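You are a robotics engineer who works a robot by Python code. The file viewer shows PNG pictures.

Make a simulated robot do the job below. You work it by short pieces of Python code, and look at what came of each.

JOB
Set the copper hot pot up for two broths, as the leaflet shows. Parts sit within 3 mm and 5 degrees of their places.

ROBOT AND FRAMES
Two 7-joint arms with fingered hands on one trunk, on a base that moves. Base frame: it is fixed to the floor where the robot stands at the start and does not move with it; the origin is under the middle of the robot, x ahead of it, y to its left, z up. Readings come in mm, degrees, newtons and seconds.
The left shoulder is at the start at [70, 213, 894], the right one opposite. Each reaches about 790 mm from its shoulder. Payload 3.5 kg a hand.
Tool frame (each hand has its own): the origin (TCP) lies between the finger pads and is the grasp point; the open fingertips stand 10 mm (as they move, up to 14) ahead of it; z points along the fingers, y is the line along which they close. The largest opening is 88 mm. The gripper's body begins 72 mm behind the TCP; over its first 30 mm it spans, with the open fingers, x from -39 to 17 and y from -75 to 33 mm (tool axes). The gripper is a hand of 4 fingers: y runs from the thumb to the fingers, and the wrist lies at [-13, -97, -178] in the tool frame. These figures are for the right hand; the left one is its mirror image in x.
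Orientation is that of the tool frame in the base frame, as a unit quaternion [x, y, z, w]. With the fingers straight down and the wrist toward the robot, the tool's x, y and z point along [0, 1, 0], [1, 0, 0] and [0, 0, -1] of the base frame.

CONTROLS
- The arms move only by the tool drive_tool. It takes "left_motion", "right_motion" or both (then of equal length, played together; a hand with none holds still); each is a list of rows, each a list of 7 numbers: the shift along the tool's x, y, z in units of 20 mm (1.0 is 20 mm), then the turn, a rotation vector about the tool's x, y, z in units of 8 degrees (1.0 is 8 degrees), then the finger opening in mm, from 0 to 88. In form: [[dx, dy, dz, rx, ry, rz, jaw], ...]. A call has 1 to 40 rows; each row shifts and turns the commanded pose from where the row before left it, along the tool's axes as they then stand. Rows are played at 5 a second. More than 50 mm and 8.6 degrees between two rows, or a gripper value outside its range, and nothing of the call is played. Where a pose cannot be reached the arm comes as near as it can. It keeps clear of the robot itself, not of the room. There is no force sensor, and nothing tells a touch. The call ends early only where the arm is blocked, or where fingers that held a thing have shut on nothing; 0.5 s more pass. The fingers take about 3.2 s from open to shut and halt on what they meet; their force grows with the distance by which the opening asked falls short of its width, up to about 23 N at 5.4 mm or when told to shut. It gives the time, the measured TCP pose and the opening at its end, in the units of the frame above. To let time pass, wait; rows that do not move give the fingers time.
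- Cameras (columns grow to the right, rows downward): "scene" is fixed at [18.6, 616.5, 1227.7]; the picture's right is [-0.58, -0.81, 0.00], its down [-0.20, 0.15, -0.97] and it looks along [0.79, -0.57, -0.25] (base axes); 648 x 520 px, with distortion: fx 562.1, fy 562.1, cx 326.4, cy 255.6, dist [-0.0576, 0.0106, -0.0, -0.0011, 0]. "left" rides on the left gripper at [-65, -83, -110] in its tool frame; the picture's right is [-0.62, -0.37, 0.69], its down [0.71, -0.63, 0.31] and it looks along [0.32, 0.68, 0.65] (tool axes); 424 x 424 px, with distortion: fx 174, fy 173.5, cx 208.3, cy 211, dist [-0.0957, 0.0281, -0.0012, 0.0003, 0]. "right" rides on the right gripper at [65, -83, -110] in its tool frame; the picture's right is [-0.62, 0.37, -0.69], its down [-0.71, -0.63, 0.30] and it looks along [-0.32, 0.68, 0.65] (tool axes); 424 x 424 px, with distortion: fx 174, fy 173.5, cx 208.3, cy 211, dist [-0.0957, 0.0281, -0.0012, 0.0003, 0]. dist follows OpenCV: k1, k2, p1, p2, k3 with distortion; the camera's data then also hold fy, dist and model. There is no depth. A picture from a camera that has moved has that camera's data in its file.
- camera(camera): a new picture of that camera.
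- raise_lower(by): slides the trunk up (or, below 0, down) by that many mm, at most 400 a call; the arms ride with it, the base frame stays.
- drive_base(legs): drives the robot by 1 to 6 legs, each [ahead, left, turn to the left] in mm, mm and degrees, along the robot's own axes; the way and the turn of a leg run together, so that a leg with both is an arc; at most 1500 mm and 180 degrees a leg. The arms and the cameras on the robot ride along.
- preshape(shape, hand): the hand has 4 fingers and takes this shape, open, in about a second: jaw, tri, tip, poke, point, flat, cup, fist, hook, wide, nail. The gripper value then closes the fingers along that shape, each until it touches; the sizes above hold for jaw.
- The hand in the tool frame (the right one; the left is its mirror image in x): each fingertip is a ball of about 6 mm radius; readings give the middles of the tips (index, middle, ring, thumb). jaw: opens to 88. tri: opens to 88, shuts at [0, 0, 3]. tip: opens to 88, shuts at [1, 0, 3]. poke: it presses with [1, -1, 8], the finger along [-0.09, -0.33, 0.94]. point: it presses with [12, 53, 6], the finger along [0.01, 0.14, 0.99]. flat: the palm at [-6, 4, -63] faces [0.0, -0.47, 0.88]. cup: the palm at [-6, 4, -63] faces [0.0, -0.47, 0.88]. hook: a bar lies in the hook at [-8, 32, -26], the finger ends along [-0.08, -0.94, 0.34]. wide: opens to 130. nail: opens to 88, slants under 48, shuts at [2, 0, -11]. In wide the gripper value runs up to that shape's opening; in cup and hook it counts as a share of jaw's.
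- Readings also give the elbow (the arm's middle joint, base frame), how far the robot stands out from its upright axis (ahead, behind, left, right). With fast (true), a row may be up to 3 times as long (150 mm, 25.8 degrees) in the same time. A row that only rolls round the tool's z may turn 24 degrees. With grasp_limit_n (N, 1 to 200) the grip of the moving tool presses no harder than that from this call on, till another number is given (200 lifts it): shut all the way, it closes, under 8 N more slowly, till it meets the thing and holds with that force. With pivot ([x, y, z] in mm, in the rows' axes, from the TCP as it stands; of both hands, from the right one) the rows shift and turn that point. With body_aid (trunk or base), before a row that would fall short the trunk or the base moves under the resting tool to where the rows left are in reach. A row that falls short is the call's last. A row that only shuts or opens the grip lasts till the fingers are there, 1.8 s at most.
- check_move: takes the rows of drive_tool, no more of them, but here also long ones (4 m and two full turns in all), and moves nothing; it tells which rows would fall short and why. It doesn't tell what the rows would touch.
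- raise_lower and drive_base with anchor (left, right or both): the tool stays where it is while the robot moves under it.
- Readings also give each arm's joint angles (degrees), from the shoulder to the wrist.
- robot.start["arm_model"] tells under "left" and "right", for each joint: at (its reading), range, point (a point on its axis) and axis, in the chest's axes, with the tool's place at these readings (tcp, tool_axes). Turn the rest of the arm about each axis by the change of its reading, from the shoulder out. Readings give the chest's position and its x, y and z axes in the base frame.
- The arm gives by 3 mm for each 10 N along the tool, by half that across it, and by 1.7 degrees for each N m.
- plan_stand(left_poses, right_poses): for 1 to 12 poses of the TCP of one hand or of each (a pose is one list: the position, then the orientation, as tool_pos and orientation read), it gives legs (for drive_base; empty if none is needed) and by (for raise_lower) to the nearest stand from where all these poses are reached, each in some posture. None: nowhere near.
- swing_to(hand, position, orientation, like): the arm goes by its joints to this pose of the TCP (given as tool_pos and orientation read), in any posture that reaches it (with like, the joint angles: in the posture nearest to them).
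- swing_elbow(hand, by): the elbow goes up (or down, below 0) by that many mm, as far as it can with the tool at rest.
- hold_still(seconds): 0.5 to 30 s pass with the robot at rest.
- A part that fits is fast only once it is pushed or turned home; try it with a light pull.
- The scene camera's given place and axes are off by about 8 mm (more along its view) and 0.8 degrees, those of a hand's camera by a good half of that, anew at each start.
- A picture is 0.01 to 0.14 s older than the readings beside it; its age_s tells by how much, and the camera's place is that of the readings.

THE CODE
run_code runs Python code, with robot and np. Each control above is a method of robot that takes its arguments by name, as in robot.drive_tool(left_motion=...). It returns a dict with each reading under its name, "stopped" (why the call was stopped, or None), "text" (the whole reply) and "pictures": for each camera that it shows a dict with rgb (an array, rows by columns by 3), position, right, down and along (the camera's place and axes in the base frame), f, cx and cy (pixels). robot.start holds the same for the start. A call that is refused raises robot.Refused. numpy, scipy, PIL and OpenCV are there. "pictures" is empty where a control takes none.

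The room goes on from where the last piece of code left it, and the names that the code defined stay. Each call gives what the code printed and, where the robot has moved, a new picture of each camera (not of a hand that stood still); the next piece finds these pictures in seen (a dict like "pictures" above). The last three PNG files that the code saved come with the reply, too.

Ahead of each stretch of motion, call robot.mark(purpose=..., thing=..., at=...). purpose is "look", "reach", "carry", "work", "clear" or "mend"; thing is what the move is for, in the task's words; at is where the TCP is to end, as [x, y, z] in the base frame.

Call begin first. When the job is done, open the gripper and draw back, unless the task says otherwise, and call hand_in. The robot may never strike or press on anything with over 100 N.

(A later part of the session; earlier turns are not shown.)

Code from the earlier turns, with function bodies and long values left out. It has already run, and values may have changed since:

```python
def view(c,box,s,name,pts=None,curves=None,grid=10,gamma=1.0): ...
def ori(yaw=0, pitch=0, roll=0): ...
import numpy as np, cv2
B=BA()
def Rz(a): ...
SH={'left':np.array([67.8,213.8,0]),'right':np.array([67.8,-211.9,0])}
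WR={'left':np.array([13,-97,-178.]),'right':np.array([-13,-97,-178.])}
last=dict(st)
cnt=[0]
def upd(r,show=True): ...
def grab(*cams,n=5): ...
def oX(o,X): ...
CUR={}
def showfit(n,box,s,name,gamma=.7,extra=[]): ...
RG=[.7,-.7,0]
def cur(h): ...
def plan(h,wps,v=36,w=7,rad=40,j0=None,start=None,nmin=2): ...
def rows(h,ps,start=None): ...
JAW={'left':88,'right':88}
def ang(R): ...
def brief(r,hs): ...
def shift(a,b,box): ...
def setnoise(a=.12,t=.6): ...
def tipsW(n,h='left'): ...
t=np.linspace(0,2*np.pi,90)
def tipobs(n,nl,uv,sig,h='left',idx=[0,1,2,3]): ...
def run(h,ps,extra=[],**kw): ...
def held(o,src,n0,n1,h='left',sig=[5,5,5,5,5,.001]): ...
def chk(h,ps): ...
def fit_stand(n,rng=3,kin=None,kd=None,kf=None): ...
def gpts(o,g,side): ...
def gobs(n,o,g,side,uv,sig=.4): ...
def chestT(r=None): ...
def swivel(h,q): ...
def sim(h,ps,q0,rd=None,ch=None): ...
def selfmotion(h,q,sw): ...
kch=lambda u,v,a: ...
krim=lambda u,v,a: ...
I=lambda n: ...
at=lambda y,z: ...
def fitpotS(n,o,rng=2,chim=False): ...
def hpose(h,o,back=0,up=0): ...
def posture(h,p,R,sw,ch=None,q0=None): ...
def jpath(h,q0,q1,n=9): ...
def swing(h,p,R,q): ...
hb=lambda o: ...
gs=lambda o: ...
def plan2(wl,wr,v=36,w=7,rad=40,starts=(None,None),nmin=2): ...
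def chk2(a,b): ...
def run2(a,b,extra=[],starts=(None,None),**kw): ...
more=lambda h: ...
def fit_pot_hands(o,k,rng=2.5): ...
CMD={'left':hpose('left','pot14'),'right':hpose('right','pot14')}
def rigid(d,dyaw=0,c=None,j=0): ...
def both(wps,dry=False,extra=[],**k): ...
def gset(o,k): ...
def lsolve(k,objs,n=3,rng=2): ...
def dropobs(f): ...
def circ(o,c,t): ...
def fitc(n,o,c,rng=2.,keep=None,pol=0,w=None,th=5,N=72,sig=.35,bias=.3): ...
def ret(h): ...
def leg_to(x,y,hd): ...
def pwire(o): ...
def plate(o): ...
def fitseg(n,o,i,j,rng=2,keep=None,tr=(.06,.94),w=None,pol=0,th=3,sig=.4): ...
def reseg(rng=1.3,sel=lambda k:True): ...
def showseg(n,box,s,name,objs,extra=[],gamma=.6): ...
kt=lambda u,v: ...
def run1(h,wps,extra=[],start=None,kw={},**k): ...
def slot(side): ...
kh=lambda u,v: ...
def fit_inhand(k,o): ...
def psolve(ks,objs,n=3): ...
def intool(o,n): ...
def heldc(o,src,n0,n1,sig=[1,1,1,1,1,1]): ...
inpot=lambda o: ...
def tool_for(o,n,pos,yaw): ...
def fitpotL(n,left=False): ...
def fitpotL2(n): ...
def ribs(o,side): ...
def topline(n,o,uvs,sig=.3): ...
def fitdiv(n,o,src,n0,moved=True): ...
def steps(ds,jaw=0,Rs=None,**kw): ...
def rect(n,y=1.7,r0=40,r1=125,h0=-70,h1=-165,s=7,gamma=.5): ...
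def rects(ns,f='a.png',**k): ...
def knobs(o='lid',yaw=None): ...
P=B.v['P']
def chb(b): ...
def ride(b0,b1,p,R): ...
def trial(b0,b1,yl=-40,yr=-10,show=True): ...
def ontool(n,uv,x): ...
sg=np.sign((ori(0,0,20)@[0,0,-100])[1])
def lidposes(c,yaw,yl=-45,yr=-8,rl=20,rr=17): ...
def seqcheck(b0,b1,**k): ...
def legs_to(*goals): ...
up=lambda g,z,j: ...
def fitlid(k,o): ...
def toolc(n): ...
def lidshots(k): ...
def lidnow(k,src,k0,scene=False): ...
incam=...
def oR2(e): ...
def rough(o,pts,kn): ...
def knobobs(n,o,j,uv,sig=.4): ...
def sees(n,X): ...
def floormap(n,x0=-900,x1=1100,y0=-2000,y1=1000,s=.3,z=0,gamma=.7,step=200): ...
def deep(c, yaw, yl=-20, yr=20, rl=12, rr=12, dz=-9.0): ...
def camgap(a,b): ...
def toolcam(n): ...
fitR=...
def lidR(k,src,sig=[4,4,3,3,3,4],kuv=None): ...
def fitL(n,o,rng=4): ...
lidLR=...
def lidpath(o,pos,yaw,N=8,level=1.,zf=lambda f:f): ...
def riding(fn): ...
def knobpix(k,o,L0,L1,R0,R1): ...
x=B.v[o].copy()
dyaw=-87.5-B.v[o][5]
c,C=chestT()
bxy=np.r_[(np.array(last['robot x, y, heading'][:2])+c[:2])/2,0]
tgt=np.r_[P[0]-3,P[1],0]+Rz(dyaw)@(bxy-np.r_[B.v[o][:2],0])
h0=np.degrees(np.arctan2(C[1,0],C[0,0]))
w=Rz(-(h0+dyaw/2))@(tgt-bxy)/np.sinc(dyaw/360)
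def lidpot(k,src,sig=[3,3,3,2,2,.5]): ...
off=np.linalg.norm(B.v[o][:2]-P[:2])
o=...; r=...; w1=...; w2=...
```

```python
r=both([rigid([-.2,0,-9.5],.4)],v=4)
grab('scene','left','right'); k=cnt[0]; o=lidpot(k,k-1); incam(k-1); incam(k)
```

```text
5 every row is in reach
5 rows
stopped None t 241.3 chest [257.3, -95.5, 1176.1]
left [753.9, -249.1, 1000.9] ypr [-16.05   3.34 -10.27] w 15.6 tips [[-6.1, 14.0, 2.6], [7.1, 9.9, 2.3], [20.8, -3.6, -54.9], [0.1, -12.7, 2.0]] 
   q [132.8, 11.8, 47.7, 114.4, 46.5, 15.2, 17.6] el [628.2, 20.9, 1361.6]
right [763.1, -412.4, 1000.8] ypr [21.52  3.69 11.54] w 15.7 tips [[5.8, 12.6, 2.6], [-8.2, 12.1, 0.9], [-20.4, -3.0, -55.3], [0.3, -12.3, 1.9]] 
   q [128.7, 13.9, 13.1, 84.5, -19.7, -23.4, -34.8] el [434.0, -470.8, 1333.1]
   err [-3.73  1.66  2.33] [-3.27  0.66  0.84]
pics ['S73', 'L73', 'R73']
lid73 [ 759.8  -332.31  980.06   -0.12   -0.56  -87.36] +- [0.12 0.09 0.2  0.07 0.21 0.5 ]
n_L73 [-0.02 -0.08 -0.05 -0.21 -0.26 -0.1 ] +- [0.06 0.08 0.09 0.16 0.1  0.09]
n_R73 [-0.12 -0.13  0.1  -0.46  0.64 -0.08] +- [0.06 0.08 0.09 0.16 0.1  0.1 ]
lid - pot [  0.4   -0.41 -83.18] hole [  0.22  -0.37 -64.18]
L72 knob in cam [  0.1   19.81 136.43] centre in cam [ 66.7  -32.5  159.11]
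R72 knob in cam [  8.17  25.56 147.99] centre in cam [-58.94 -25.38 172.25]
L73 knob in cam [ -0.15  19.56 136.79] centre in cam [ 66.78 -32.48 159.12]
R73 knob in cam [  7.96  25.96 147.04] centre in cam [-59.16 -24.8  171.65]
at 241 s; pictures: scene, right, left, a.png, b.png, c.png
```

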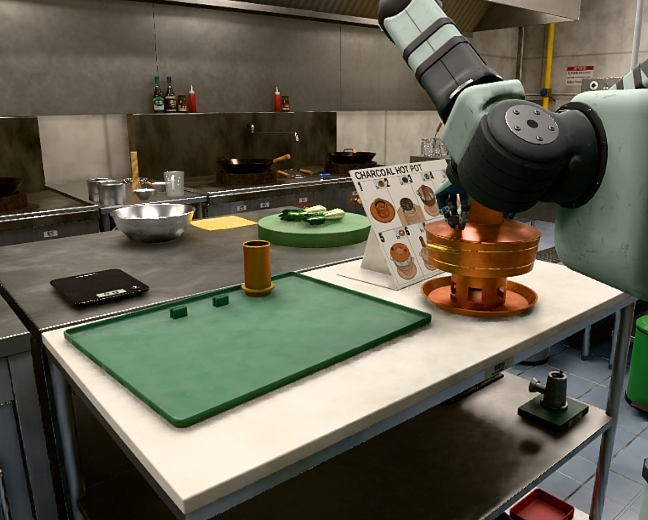

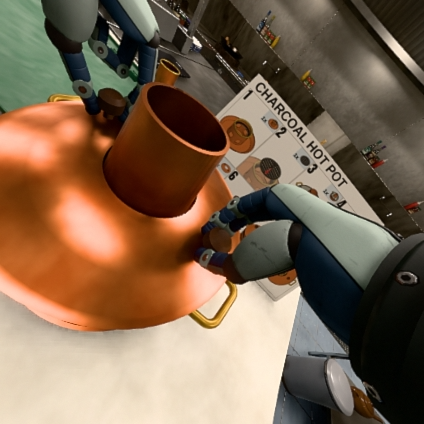

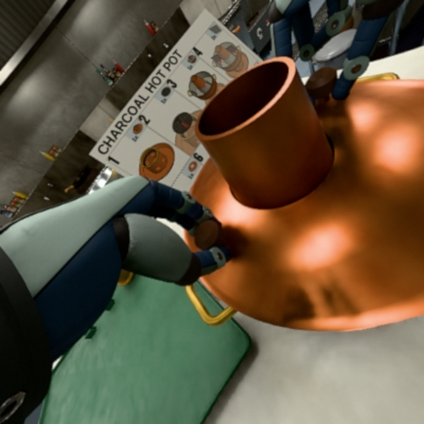

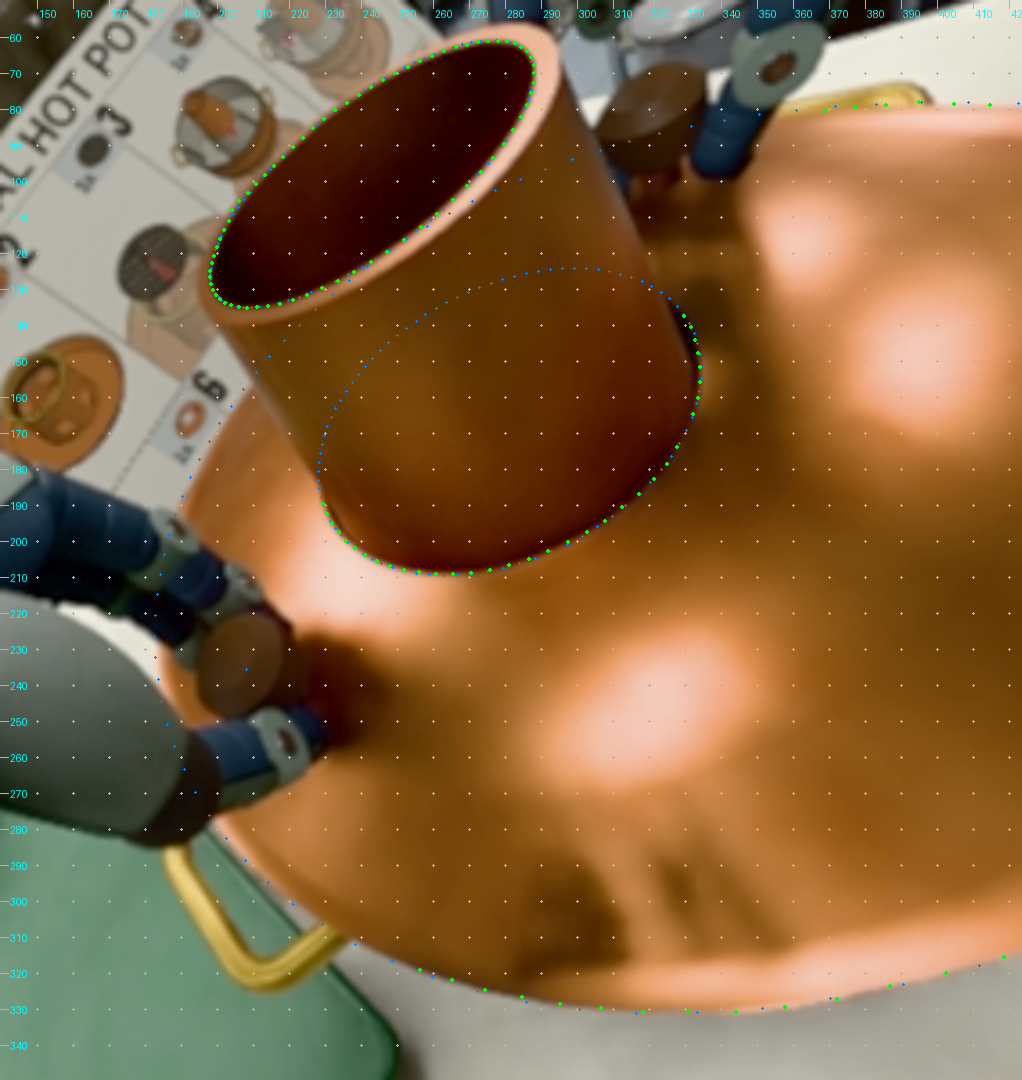

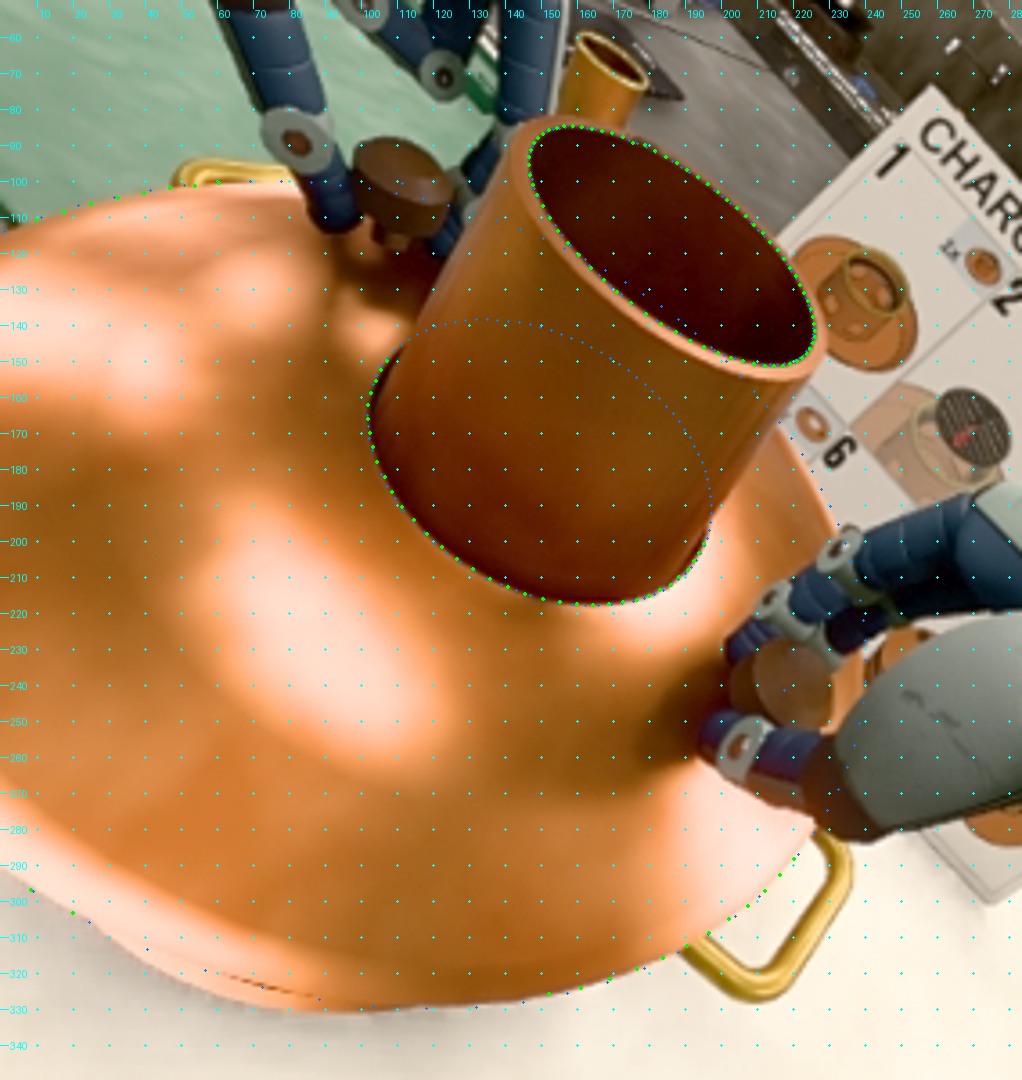

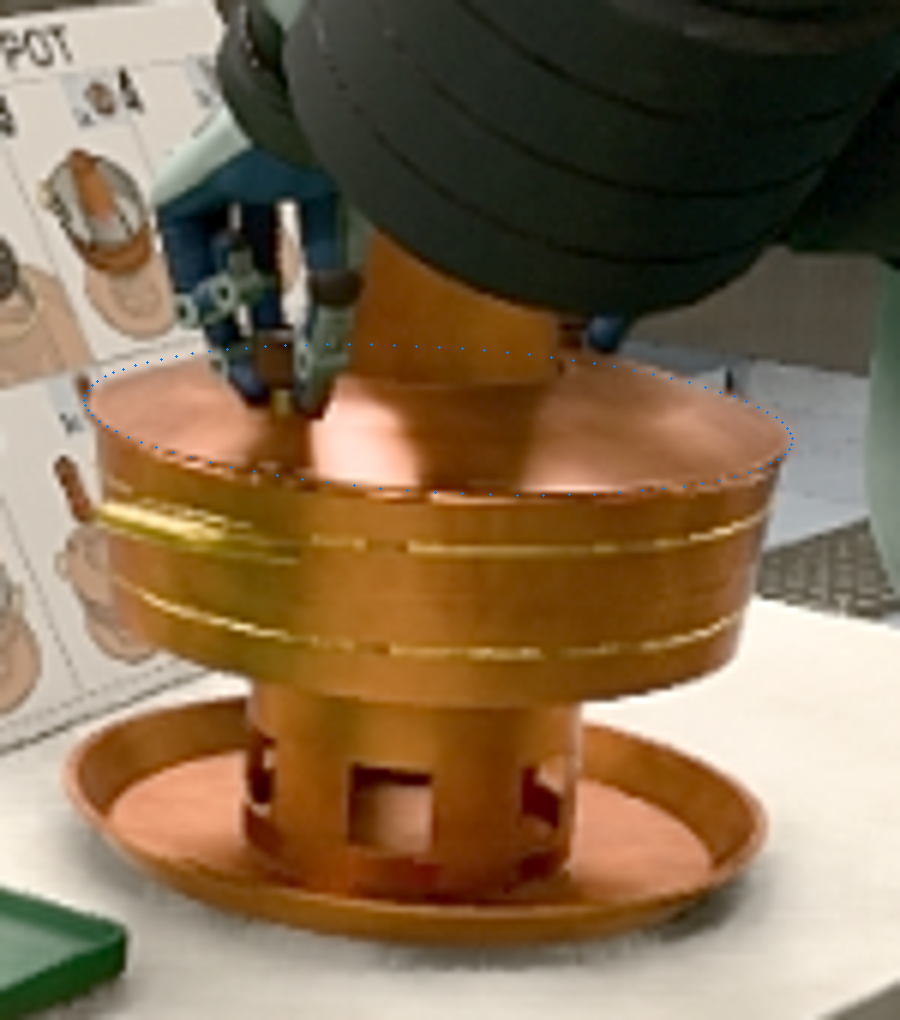

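```python
print(B.v['rim_in'],B.v['rim_out'],B.v['ext'],B.v['ex_in'])
robot.mark(purpose='clear',thing='lid',at=[755,-240,1045])
w=rigid([0,0,1.8],j=16); sts=(CMD['left'],CMD['right'])
A=[[0,0,0,0,0,0,40.]]
r=upd(robot.drive_tool(left_motion=rows('left',[(*w[0][:2],40)],sts[0])+A,right_motion=rows('right',[(*w[1][:2],40)],sts[1])+A),False); brief(r,['left','right']); JAW['left']=JAW['right']=40
grab('scene','left','right'); k=cnt[0]; o=lidpot(k,'lid73')
CMD['left']=toolcam('L%d'%k); CMD['right']=toolcam('R%d'%k)
E=B.v['ext'][:3].copy()
def pipepose(top,yaw,roll,depth=22):
    R=ori(yaw,0,-sg*roll); return np.array(top)-[0,0,depth]-R@[0,0,3],R
for roll,yaw in((30,-42),(25,-37),(20,-30)):
    g=pipepose(E,yaw,roll); f=pipepose(np.r_[P[:2],1167],yaw-45,roll); p,R=CMD['left']
    ps=[(p+[0,5,45],R,40),up(g,60,80),(*g,80),up(g,60,57),(np.r_[(g[0][:2]+f[0][:2])/2,1150],ori(yaw-22,0,-sg*roll),57),up(f,35,57),(*f,57),up(f,50,75)]
    c,C=chestT(); print(roll,'wd',np.linalg.norm(C.T@(g[0]+g[1]@WR['left']-c)-SH['left']),robot.check_move(left_motion=rows('left',ps,CMD['left']))['text'].split('\n')[:-1])
    s=sim('left',plan('left',ps,start=CMD['left']),last['left_joint angles']); print(s[::5].round())
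```

```text
[117.49 -85.57] [119.69 -85.79] [1079.79   32.67  939.31    0.      0.      0.  ] [27.92 -0.  ]
stopped None t 243.0 chest [256.8, -95.2, 1176.0]
left [756.1, -250.6, 1001.1] ypr [-16.13   3.19 -10.29] w 40.6 tips [[-6.7, 27.2, 2.7], [7.9, 26.4, 3.0], [20.8, -6.1, -47.5], [0.0, -27.1, 2.8]] 
   q [132.7, 11.7, 47.7, 113.8, 46.5, 14.5, 17.3] el [629.6, 24.9, 1363.1]
right [762.6, -412.2, 1001.0] ypr [21.94  3.73 11.53] w 45.1 tips [[7.1, 26.1, 3.2], [-7.7, 31.5, 3.4], [-21.5, -5.5, -46.9], [1.0, -27.9, 1.6]] 
   q [128.6, 14.0, 13.1, 84.2, -19.9, -23.8, -35.0] el [434.0, -470.8, 1333.1]
pics ['S74', 'L74', 'R74']
lid74 [ 759.91 -332.39  980.19   -0.13   -0.75  -87.36] +- [0.12 0.09 0.2  0.07 0.21 0.5 ]
n_L74 [-0.01  0.    0.02  0.08  0.46  0.18] +- [0.06 0.08 0.09 0.16 0.1  0.09]
n_R74 [-0.13 -0.1   0.16 -0.73  0.67  0.16] +- [0.06 0.08 0.09 0.16 0.1  0.1 ]
lid - pot [  0.52  -0.49 -83.04] hole [  0.27  -0.45 -64.05]
30 wd 561.7082208404636 ['every row is in reach']
[[134.  12.  48. 113.  47.  13.  17.  33.   0.]
 [136.  24.  36. 103.  39.   7. -19.  34.   0.]
 [126.  27.  22.  78.  25.  -1. -54.  28.   0.]
 [111.  26.  16.  52.  14. -11. -68.  20.   0.]
 [137.  23.  18.  81.  20.  -8. -69.  26.   0.]
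 [150.  15.  28.  92.  23. -14. -65.  25.   0.]
 [152.   4.  42.  93.  20. -17. -61.  20.   0.]]
25 wd 569.2013801735607 ['every row is in reach']
[[134.  12.  48. 113.  47.  13.  17.  33.   0.]
 [135.  24.  36. 102.  39.   6. -17.  34.   0.]
 [126.  28.  23.  76.  26.  -4. -50.  28.   0.]
 [109.  26.  17.  46.  16. -17. -63.  18.   0.]
 [136.  23.  20.  77.  23. -13. -64.  26.   0.]
 [148.  15.  30.  88.  26. -18. -60.  25.   0.]
 [150.   3.  43.  90.  23. -21. -56.  21.   0.]]
20 wd 575.9856351360858 ['every row is in reach']
[[134.  12.  48. 113.  47.  13.  17.  33.   0.]
 [135.  24.  36. 102.  40.   5. -15.  35.   0.]
 [125.  27.  24.  74.  28.  -7. -45.  28.   0.]
 [107.  24.  18.  41.  19. -21. -56.  15.   0.]
 [134.  22.  22.  74.  27. -16. -57.  25.   0.]
 [147.  14.  31.  85.  30. -21. -54.  25.   0.]
 [149.   3.  44.  86.  27. -24. -50.  21.   0.]]
at 243 s; pictures: scene, right, left, a.png, b.png, c.png
```

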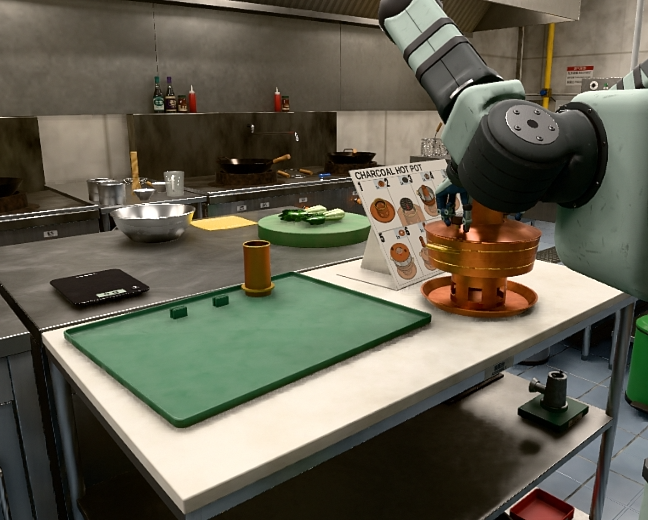

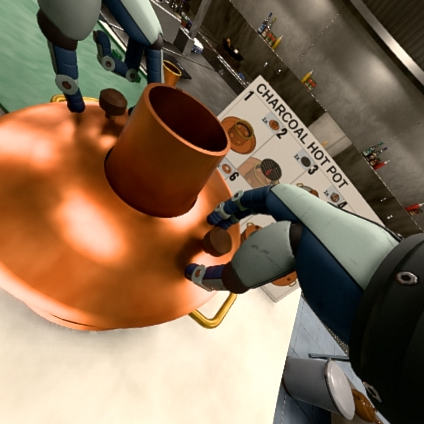

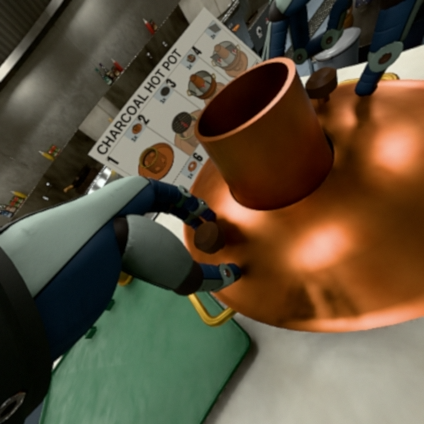

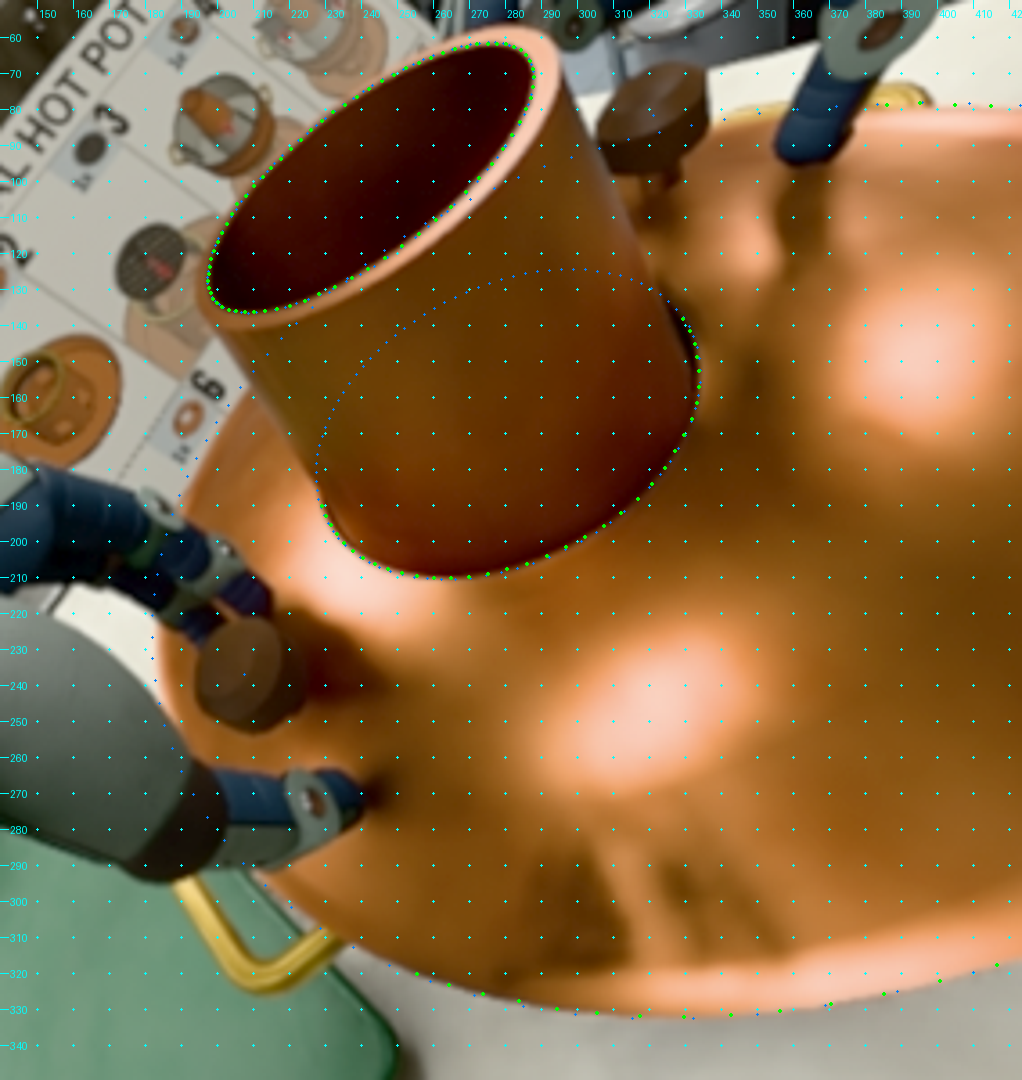

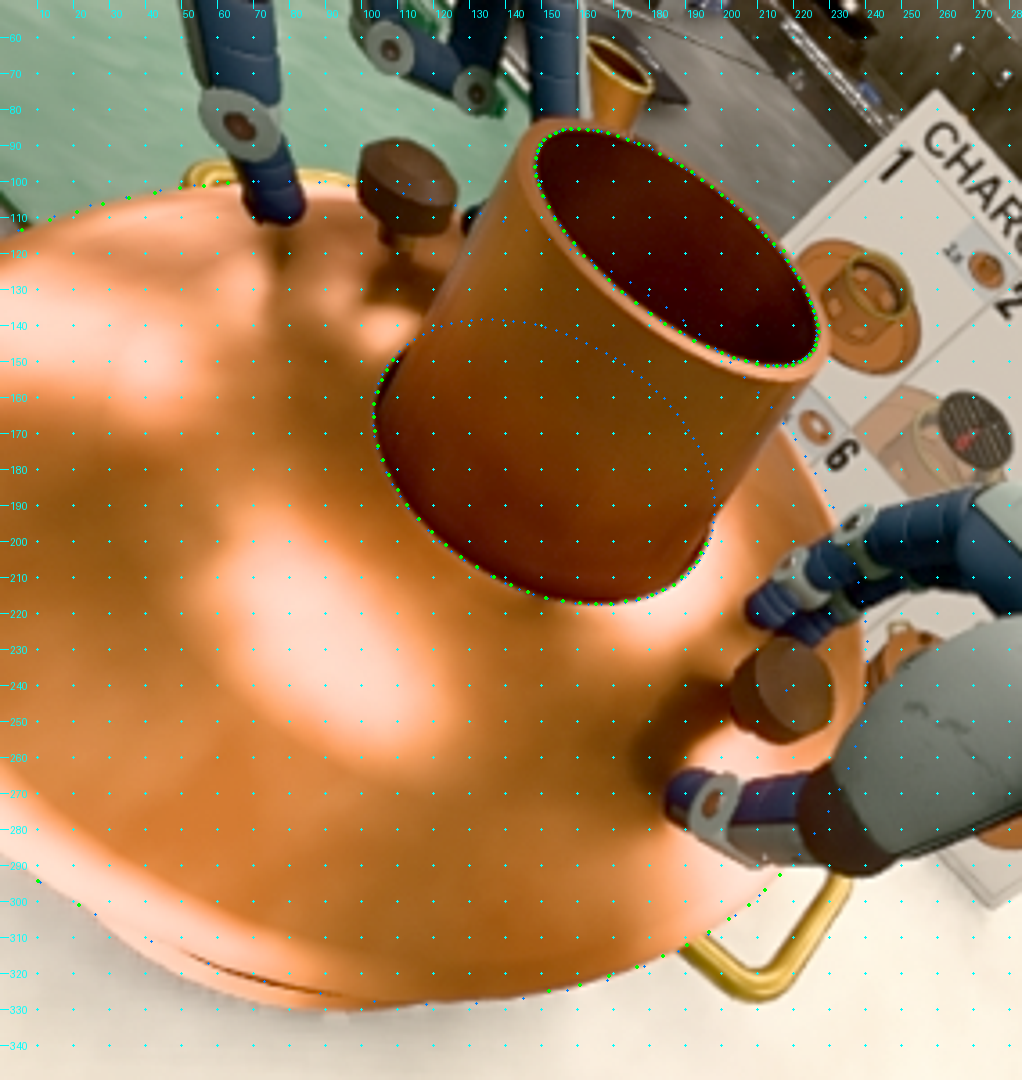

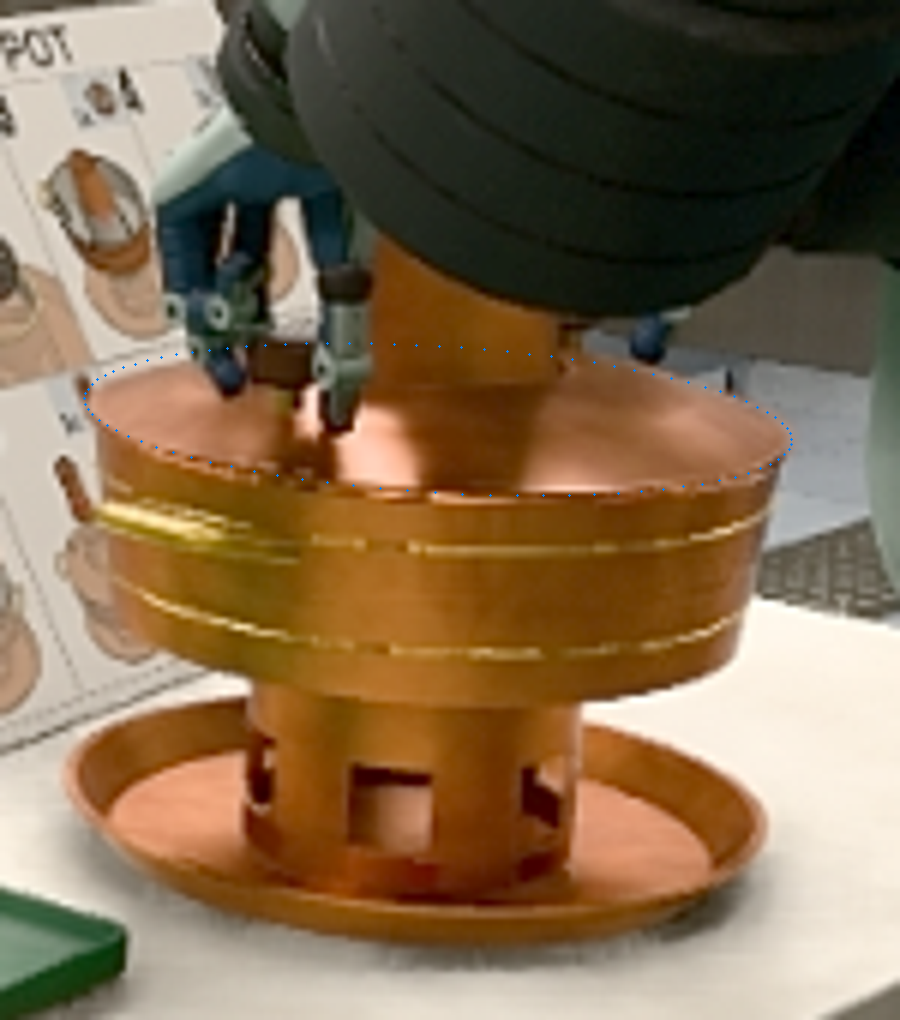

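```python
GP=pipepose(E,-37,25)
robot.mark(purpose='reach',thing='chimney pipe',at=[float(x) for x in GP[0]])
pl,Rl=CMD['left']; pr,Rr=CMD['right']
wps=[[(pl+[0,3,52],Rl,42),(pr+[0,-3,52],Rr,42)],[(np.array([900,-115,1050.]),ori(-27,0,6),65),(np.array([705,-468,1045.]),ori(33,2,8),40)],[up(GP,95,82),(np.array([662,-505,1010.]),ori(43,0,4),40)],[up(GP,45,82),(np.array([655,-511,998.]),ori(45,0,3),40)]]
r=both(wps,v=36,rad=25)
if r:
    grab('scene','left','right'); k=cnt[0]
    view(B.cam('L%d'%k),(100,120,400,420),3.4,'a.png',curves=[circ('ext','ex_in',t)],gamma=.7)
    view(B.cam('R%d'%k),(60,20,300,260),4.2,'b.png',curves=[circ('P','ch_in',t),circ('lid74','lid_out',t)],gamma=.7)
    view(B.cam('S%d'%k),(410,160,560,330),6,'c.png',gamma=.7,grid=0)
```

```text
17 every row is in reach
17 rows
stopped None t 247.7 chest [258.7, -95.3, 1175.4]
left [1081.0, 30.1, 965.5] ypr [-37.24  -0.03  24.89] w 83.6 tips [[-8.0, 47.2, 2.9], [6.3, 45.6, 4.2], [20.8, -5.9, -45.9], [0.4, -48.3, 2.1]] 
   q [109.5, 26.3, 17.9, 46.5, 16.2, -16.6, -63.3] el [691.2, 85.8, 1239.0]
right [655.1, -512.0, 997.9] ypr [44.45 -0.5   3.27] w 40.6 tips [[7.1, 26.1, 3.2], [-7.2, 26.5, 4.3], [-21.5, -5.5, -46.9], [-0.3, -27.5, 1.4]] 
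   q [135.6, 22.8, -4.4, 89.0, -31.8, -39.5, -64.3] el [383.8, -504.3, 1349.6]
   err [ 1.97 -1.56  0.47] [ 0.1 -1.  -0.1]
pics ['S75', 'L75', 'R75']
at 248 s; pictures: scene, right, left, a.png, b.png, c.png
```

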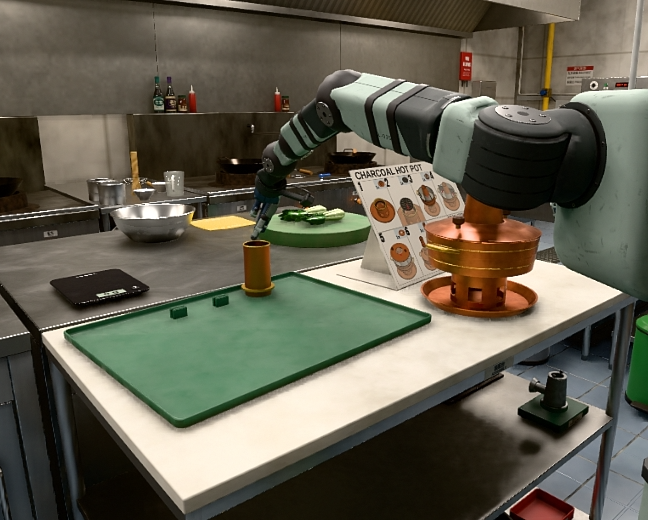

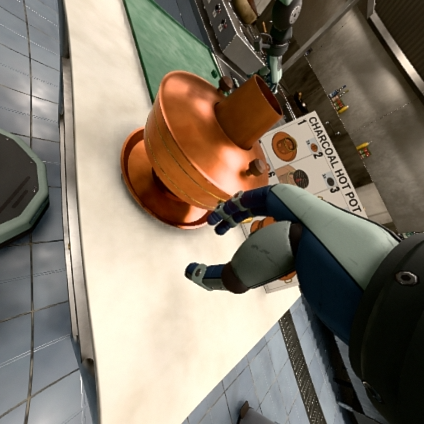

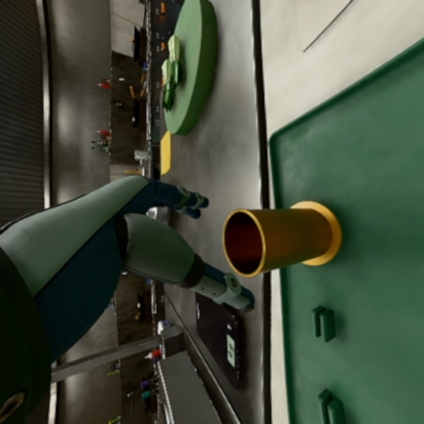

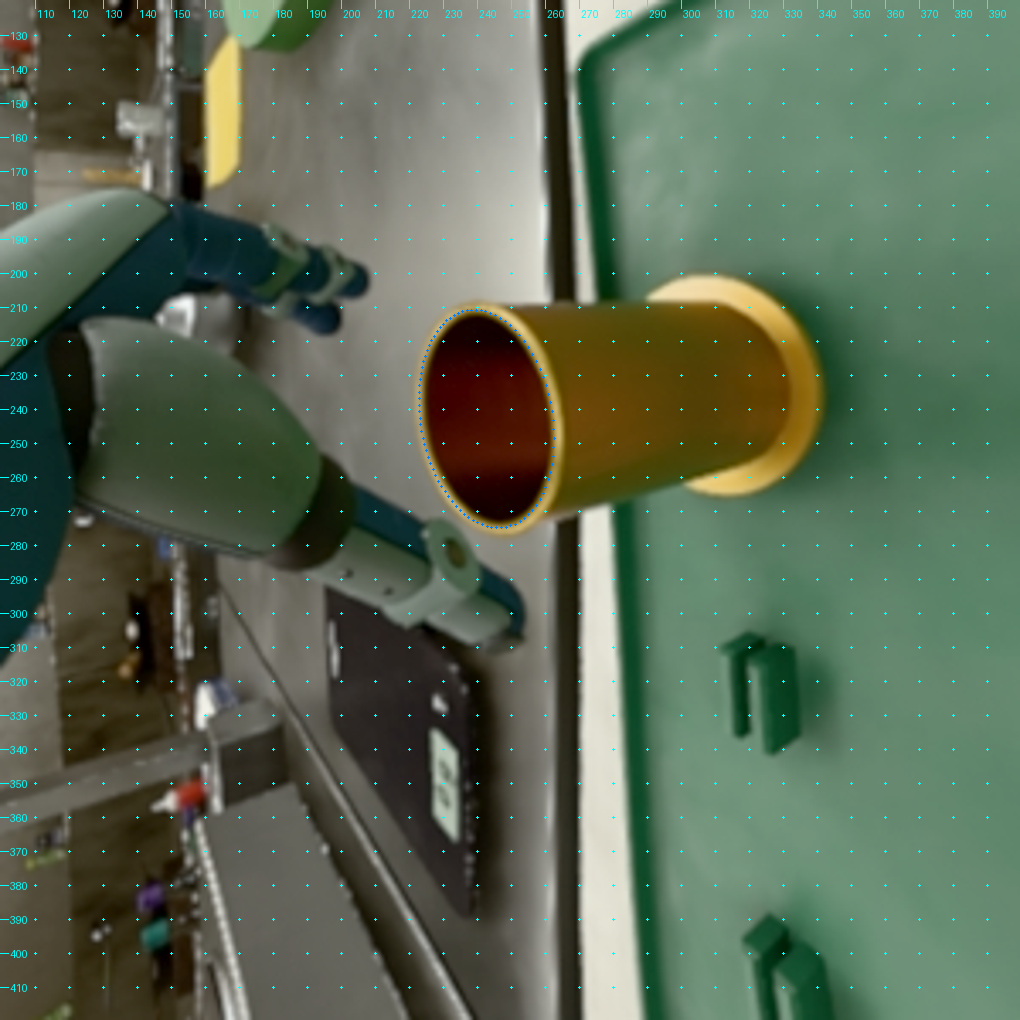

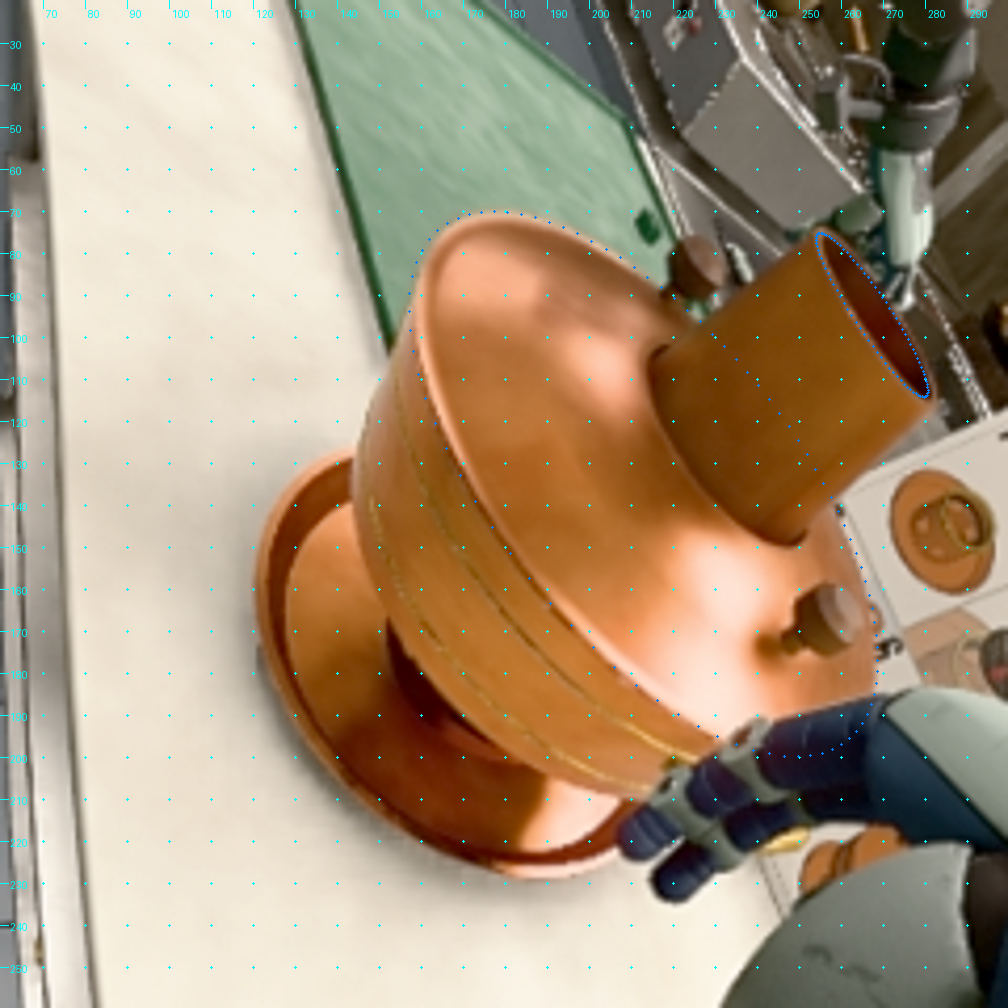

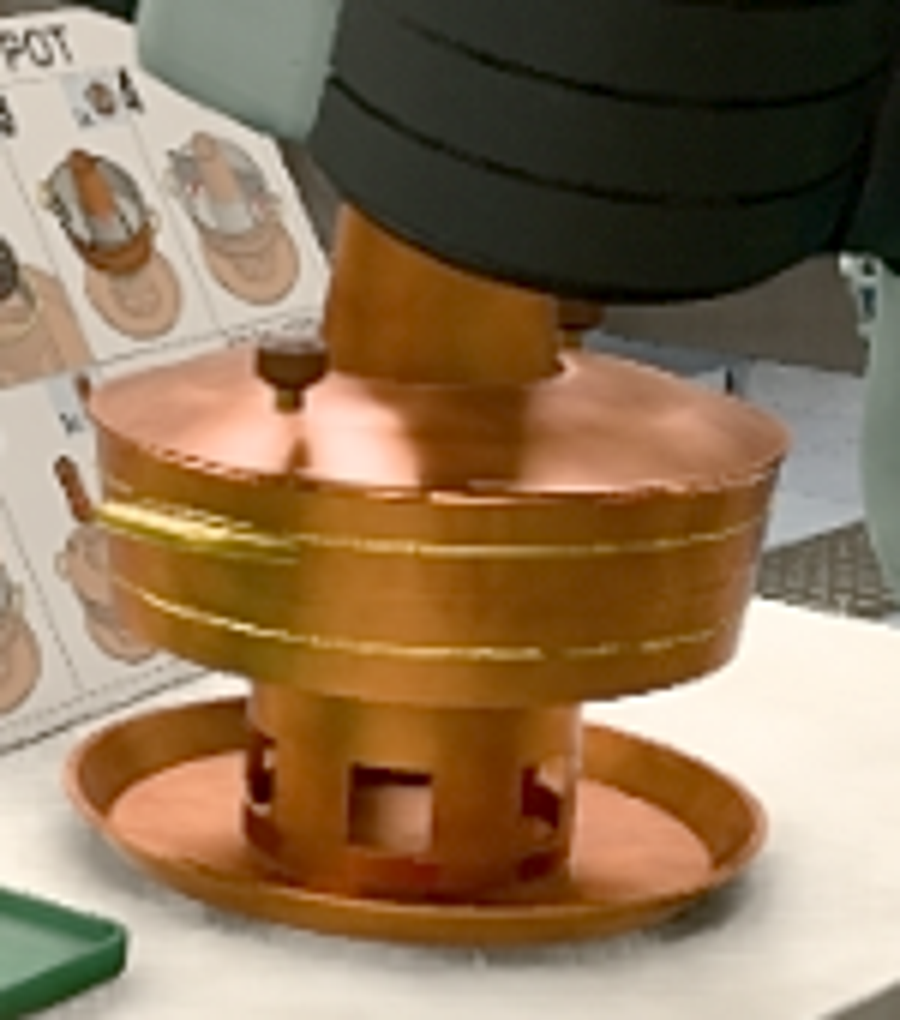

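```python
o='lid74'; x=B.v[o].copy(); B.add(o,x,[3,3,3,2,2,4])
fitc('R75',o,'lid_out',pol=-1,w=RG,rng=2.5,N=160,keep=lambda u,v,a:(v<92)&(u<215)|(u>258)&(v>145)&(v<184),th=3); fitc('R75','P','ch_in',pol=1,w=[1,0,0],rng=2); fitc('R75',o,'lid_in',pol=1,w=[1,0,0],rng=2.5,keep=lambda u,v,a:abs(a)<85)
knobobs('R75',o,0,(256,167)); knobobs('R75',o,1,(225.5,83.5),.8); knobobs('S75',o,1,(458,220)); knobobs('L74',o,1,(209.5,236.5)); knobobs('R74',o,0,(216.8,241.5))
psolve([74,75],[o],3); print('lid - pot',B.v[o][:3]-P[:3])
B.add('ex_out',[29.5,0],[2,.01]); B.add('fla',[38,-101],[4,5]); B.add('spi',[29,-114.8],[2,.5]); B.add('jun',[29.5,-100],[1,5])
fitc('L75','ext','ex_in',pol=1,w=[1,0,0],rng=3); fitc('L75','ext','ex_out',pol=-1,w=[1,0,-1],rng=3,keep=lambda u,v,a:abs(a)>85); fitc('L75','ext','fla',pol=-1,w=RG,rng=4,keep=lambda u,v,a:abs(a)<105); fitc('L75','ext','jun',pol=1,w=[1,1,0],rng=4,keep=lambda u,v,a:abs(a)<70)
fitc('S75','ext','spi',pol=-1,w=RG,rng=2,keep=lambda u,v,a:abs(a)<75); fitc('S75','ext','fla',pol=-1,w=RG,rng=2,keep=lambda u,v,a:(abs(a)>70)&(abs(a)<115))
psolve([75],['ext','ex_in','ex_out','fla','spi','jun'],3)
showfit('L75',(210,185,350,290),7,'a.png'); showfit('S75',(230,230,290,305),13,'b.png'); showfit('R75',(140,55,295,210),6.5,'c.png',extra=[knobs(o)])
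print(toolcam('L75')[0],CMD['left'][0])
```

```text
lid74 [ 759.83 -332.38  979.85   -0.08   -0.36  -87.52] +- [0.1  0.08 0.13 0.06 0.12 0.26]
n_L74 [0.01 0.   0.   0.02 0.56 0.26] +- [0.06 0.08 0.09 0.15 0.09 0.09]
n_R74 [-0.08 -0.1   0.18 -0.79  0.63  0.16] +- [0.06 0.08 0.09 0.15 0.09 0.09]
n_L75 [0. 0. 0. 0. 0. 0.] +- [0.1  0.1  0.1  0.25 0.25 0.25]
n_R75 [-0.22 -0.12  0.22 -0.35  0.14 -0.05] +- [0.06 0.07 0.06 0.22 0.21 0.19]
  res ('lid74k1', 'L74') 2 3.57 [-5.   0.5]
  res ('lid74k0', 'R74') 2 1.76 [2.4 0.6]
lid - pot [  0.43  -0.48 -83.38]
ext [1079.87   32.66  939.25    0.      0.      0.  ] +- [0.09 0.05 0.07 0.01 0.01 0.  ]
ex_in [27.93 -0.  ] +- [0.03 0.  ]
ex_out [29.23  0.  ] +- [0.24 0.01]
fla [ 37.14 -96.68] +- [0.31 0.31]
spi [  28.71 -114.88] +- [1.03 0.43]
jun [ 29.01 -96.85] +- [0.36 0.57]
n_L75 [-0.    0.1  -0.    0.07  0.12  0.31] +- [0.05 0.08 0.1  0.18 0.1  0.15]
n_R75 [-0.22 -0.12  0.22 -0.35  0.14 -0.05] +- [0.05 0.06 0.06 0.21 0.2  0.18]
  res ('lid74k1', 'L74') 2 3.57 [-5.   0.5]
  res ('lid74k0', 'R74') 2 1.76 [2.4 0.6]
[1080.83   30.09  964.78] [1079.03   31.66  965.03]
at 248 s; pictures: a.png, b.png, c.png
```

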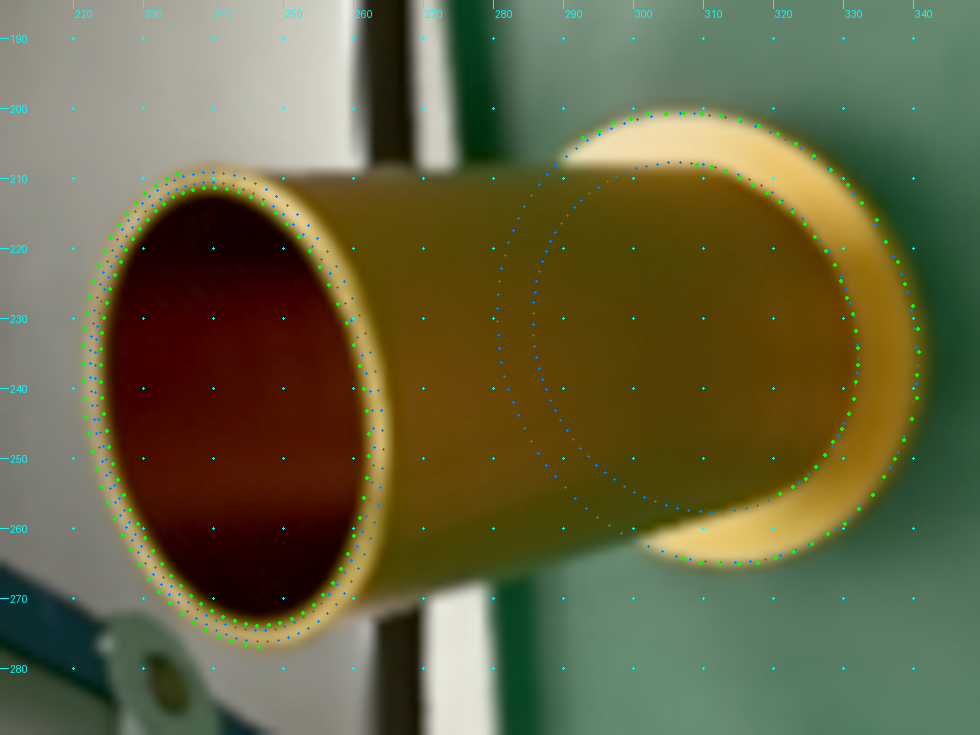

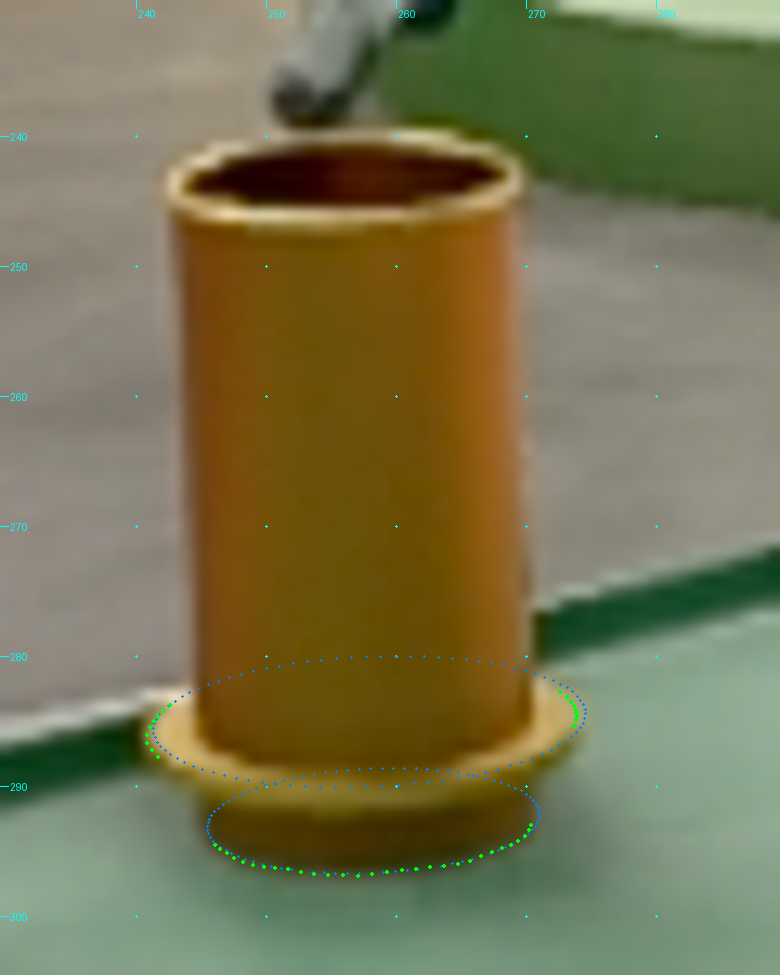

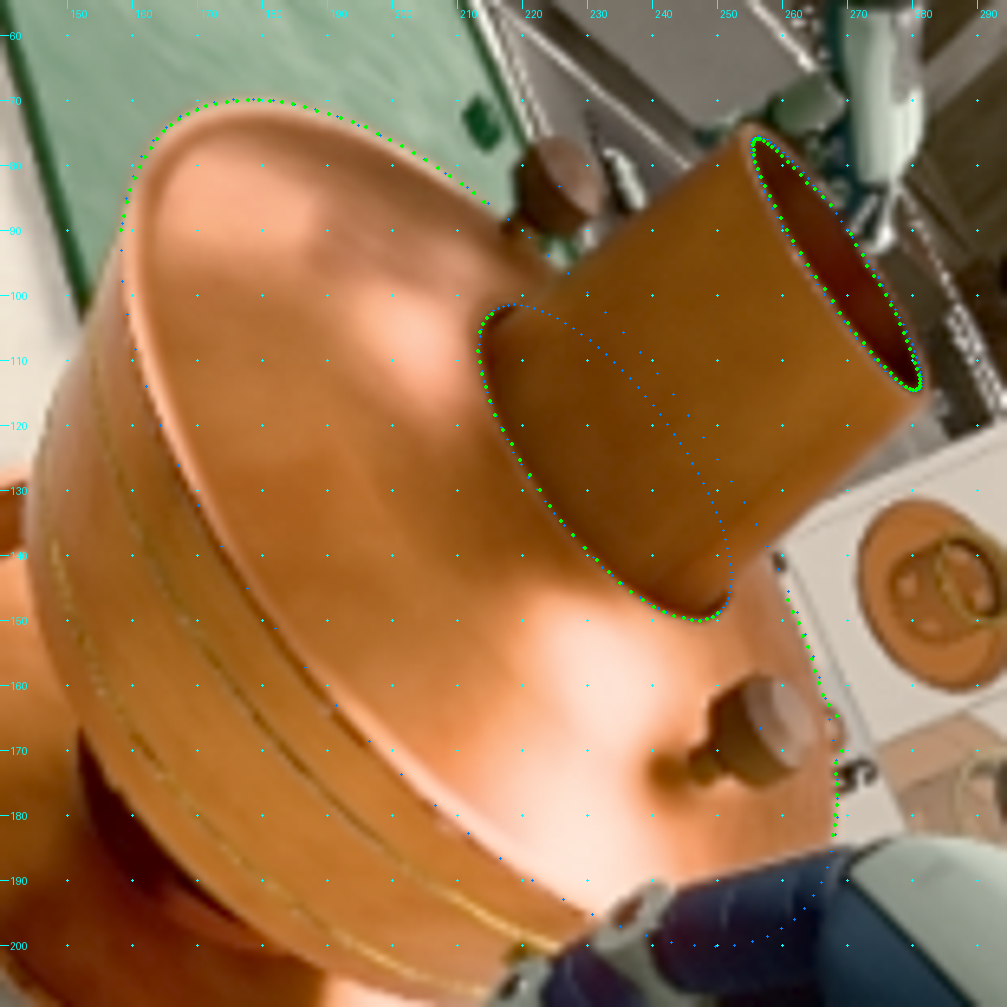

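```python
for q in [('lid74k1','L74'),('lid74k0','R74')]: B.obs.pop(q,None)
B.add('pin',[27.3,0],[1,.01]); CUR.pop(('L75','ext','ex_in')); B.obs.pop(('extex_in','L75'))
def fitpipeL(n,o,rng=3,top=lambda u,v,a:np.ones(len(u),bool)):
    fitc(n,o,'pin',pol=1,w=[1,0,0],rng=rng,keep=top); fitc(n,o,'fla',pol=-1,w=[1,0,-1],rng=rng,keep=lambda u,v,a:abs(a)<105); fitc(n,o,'jun',pol=1,w=[1,1,0],rng=rng,keep=lambda u,v,a:abs(a)<70)
fitpipeL('L75','ext'); psolve([75],['pin','fla','jun','ex_out'],2)
E=B.v['ext'][:3].copy(); GP=pipepose(E,-37,25,23)
st=((toolcam('L75')[0]+CMD['left'][0])/2,CMD['left'][1])
r=run1('left',[up(GP,20,80),up(GP,0,72)],start=st,v=14)
if r:
    grab('scene','left'); k=cnt[0]; n='L%d'%k
    fitpipeL(n,'ext',top=lambda u,v,a:abs(a)<70); psolve([k],[],3); p,R=toolcam(n); print(p-GP[0],R.T@(p-GP[0]),ang(R))
    showfit(n,(140,165,340,325),5,'a.png'); view(B.cam('S%d'%k),(220,195,310,305),9,'b.png',gamma=.6,grid=0)
```

```text
pin [27.84 -0.  ] +- [0.2  0.01]
fla [ 37.09 -96.94] +- [0.31 0.32]
jun [ 29.02 -96.77] +- [0.36 0.58]
ex_out [29.21  0.  ] +- [0.24 0.01]
n_L75 [ 0.03  0.1  -0.    0.11  0.11  0.3 ] +- [0.05 0.08 0.1  0.19 0.08 0.15]
n_R75 [-0.22 -0.12  0.22 -0.35  0.14 -0.05] +- [0.05 0.06 0.06 0.21 0.2  0.18]
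6 rows
stopped None t 249.4 chest [258.9, -95.3, 1175.4]
left [1080.4, 30.4, 918.6] ypr [-37.24  -0.03  24.89] w 74.3 tips [[-7.1, 42.4, 4.3], [6.8, 42.2, 3.8], [20.8, -5.9, -45.9], [-0.6, -43.2, 2.8]] 
   q [102.9, 26.0, 18.5, 43.6, 13.0, -14.0, -62.0] el [696.7, 81.0, 1207.1]
   err [ 1.3  -1.25 -0.37] swivel 18.0
pics ['S76', 'L76']
n_L76 [-0.02 -0.15 -0.    0.97 -0.91  0.35] +- [0.06 0.08 0.1  0.17 0.09 0.16]
[ 1.22 -1.74 -0.31] [-0.72  2.02  0.01] [-37.1    0.01  24.97]
at 249 s; pictures: scene, left, a.png, b.png
```

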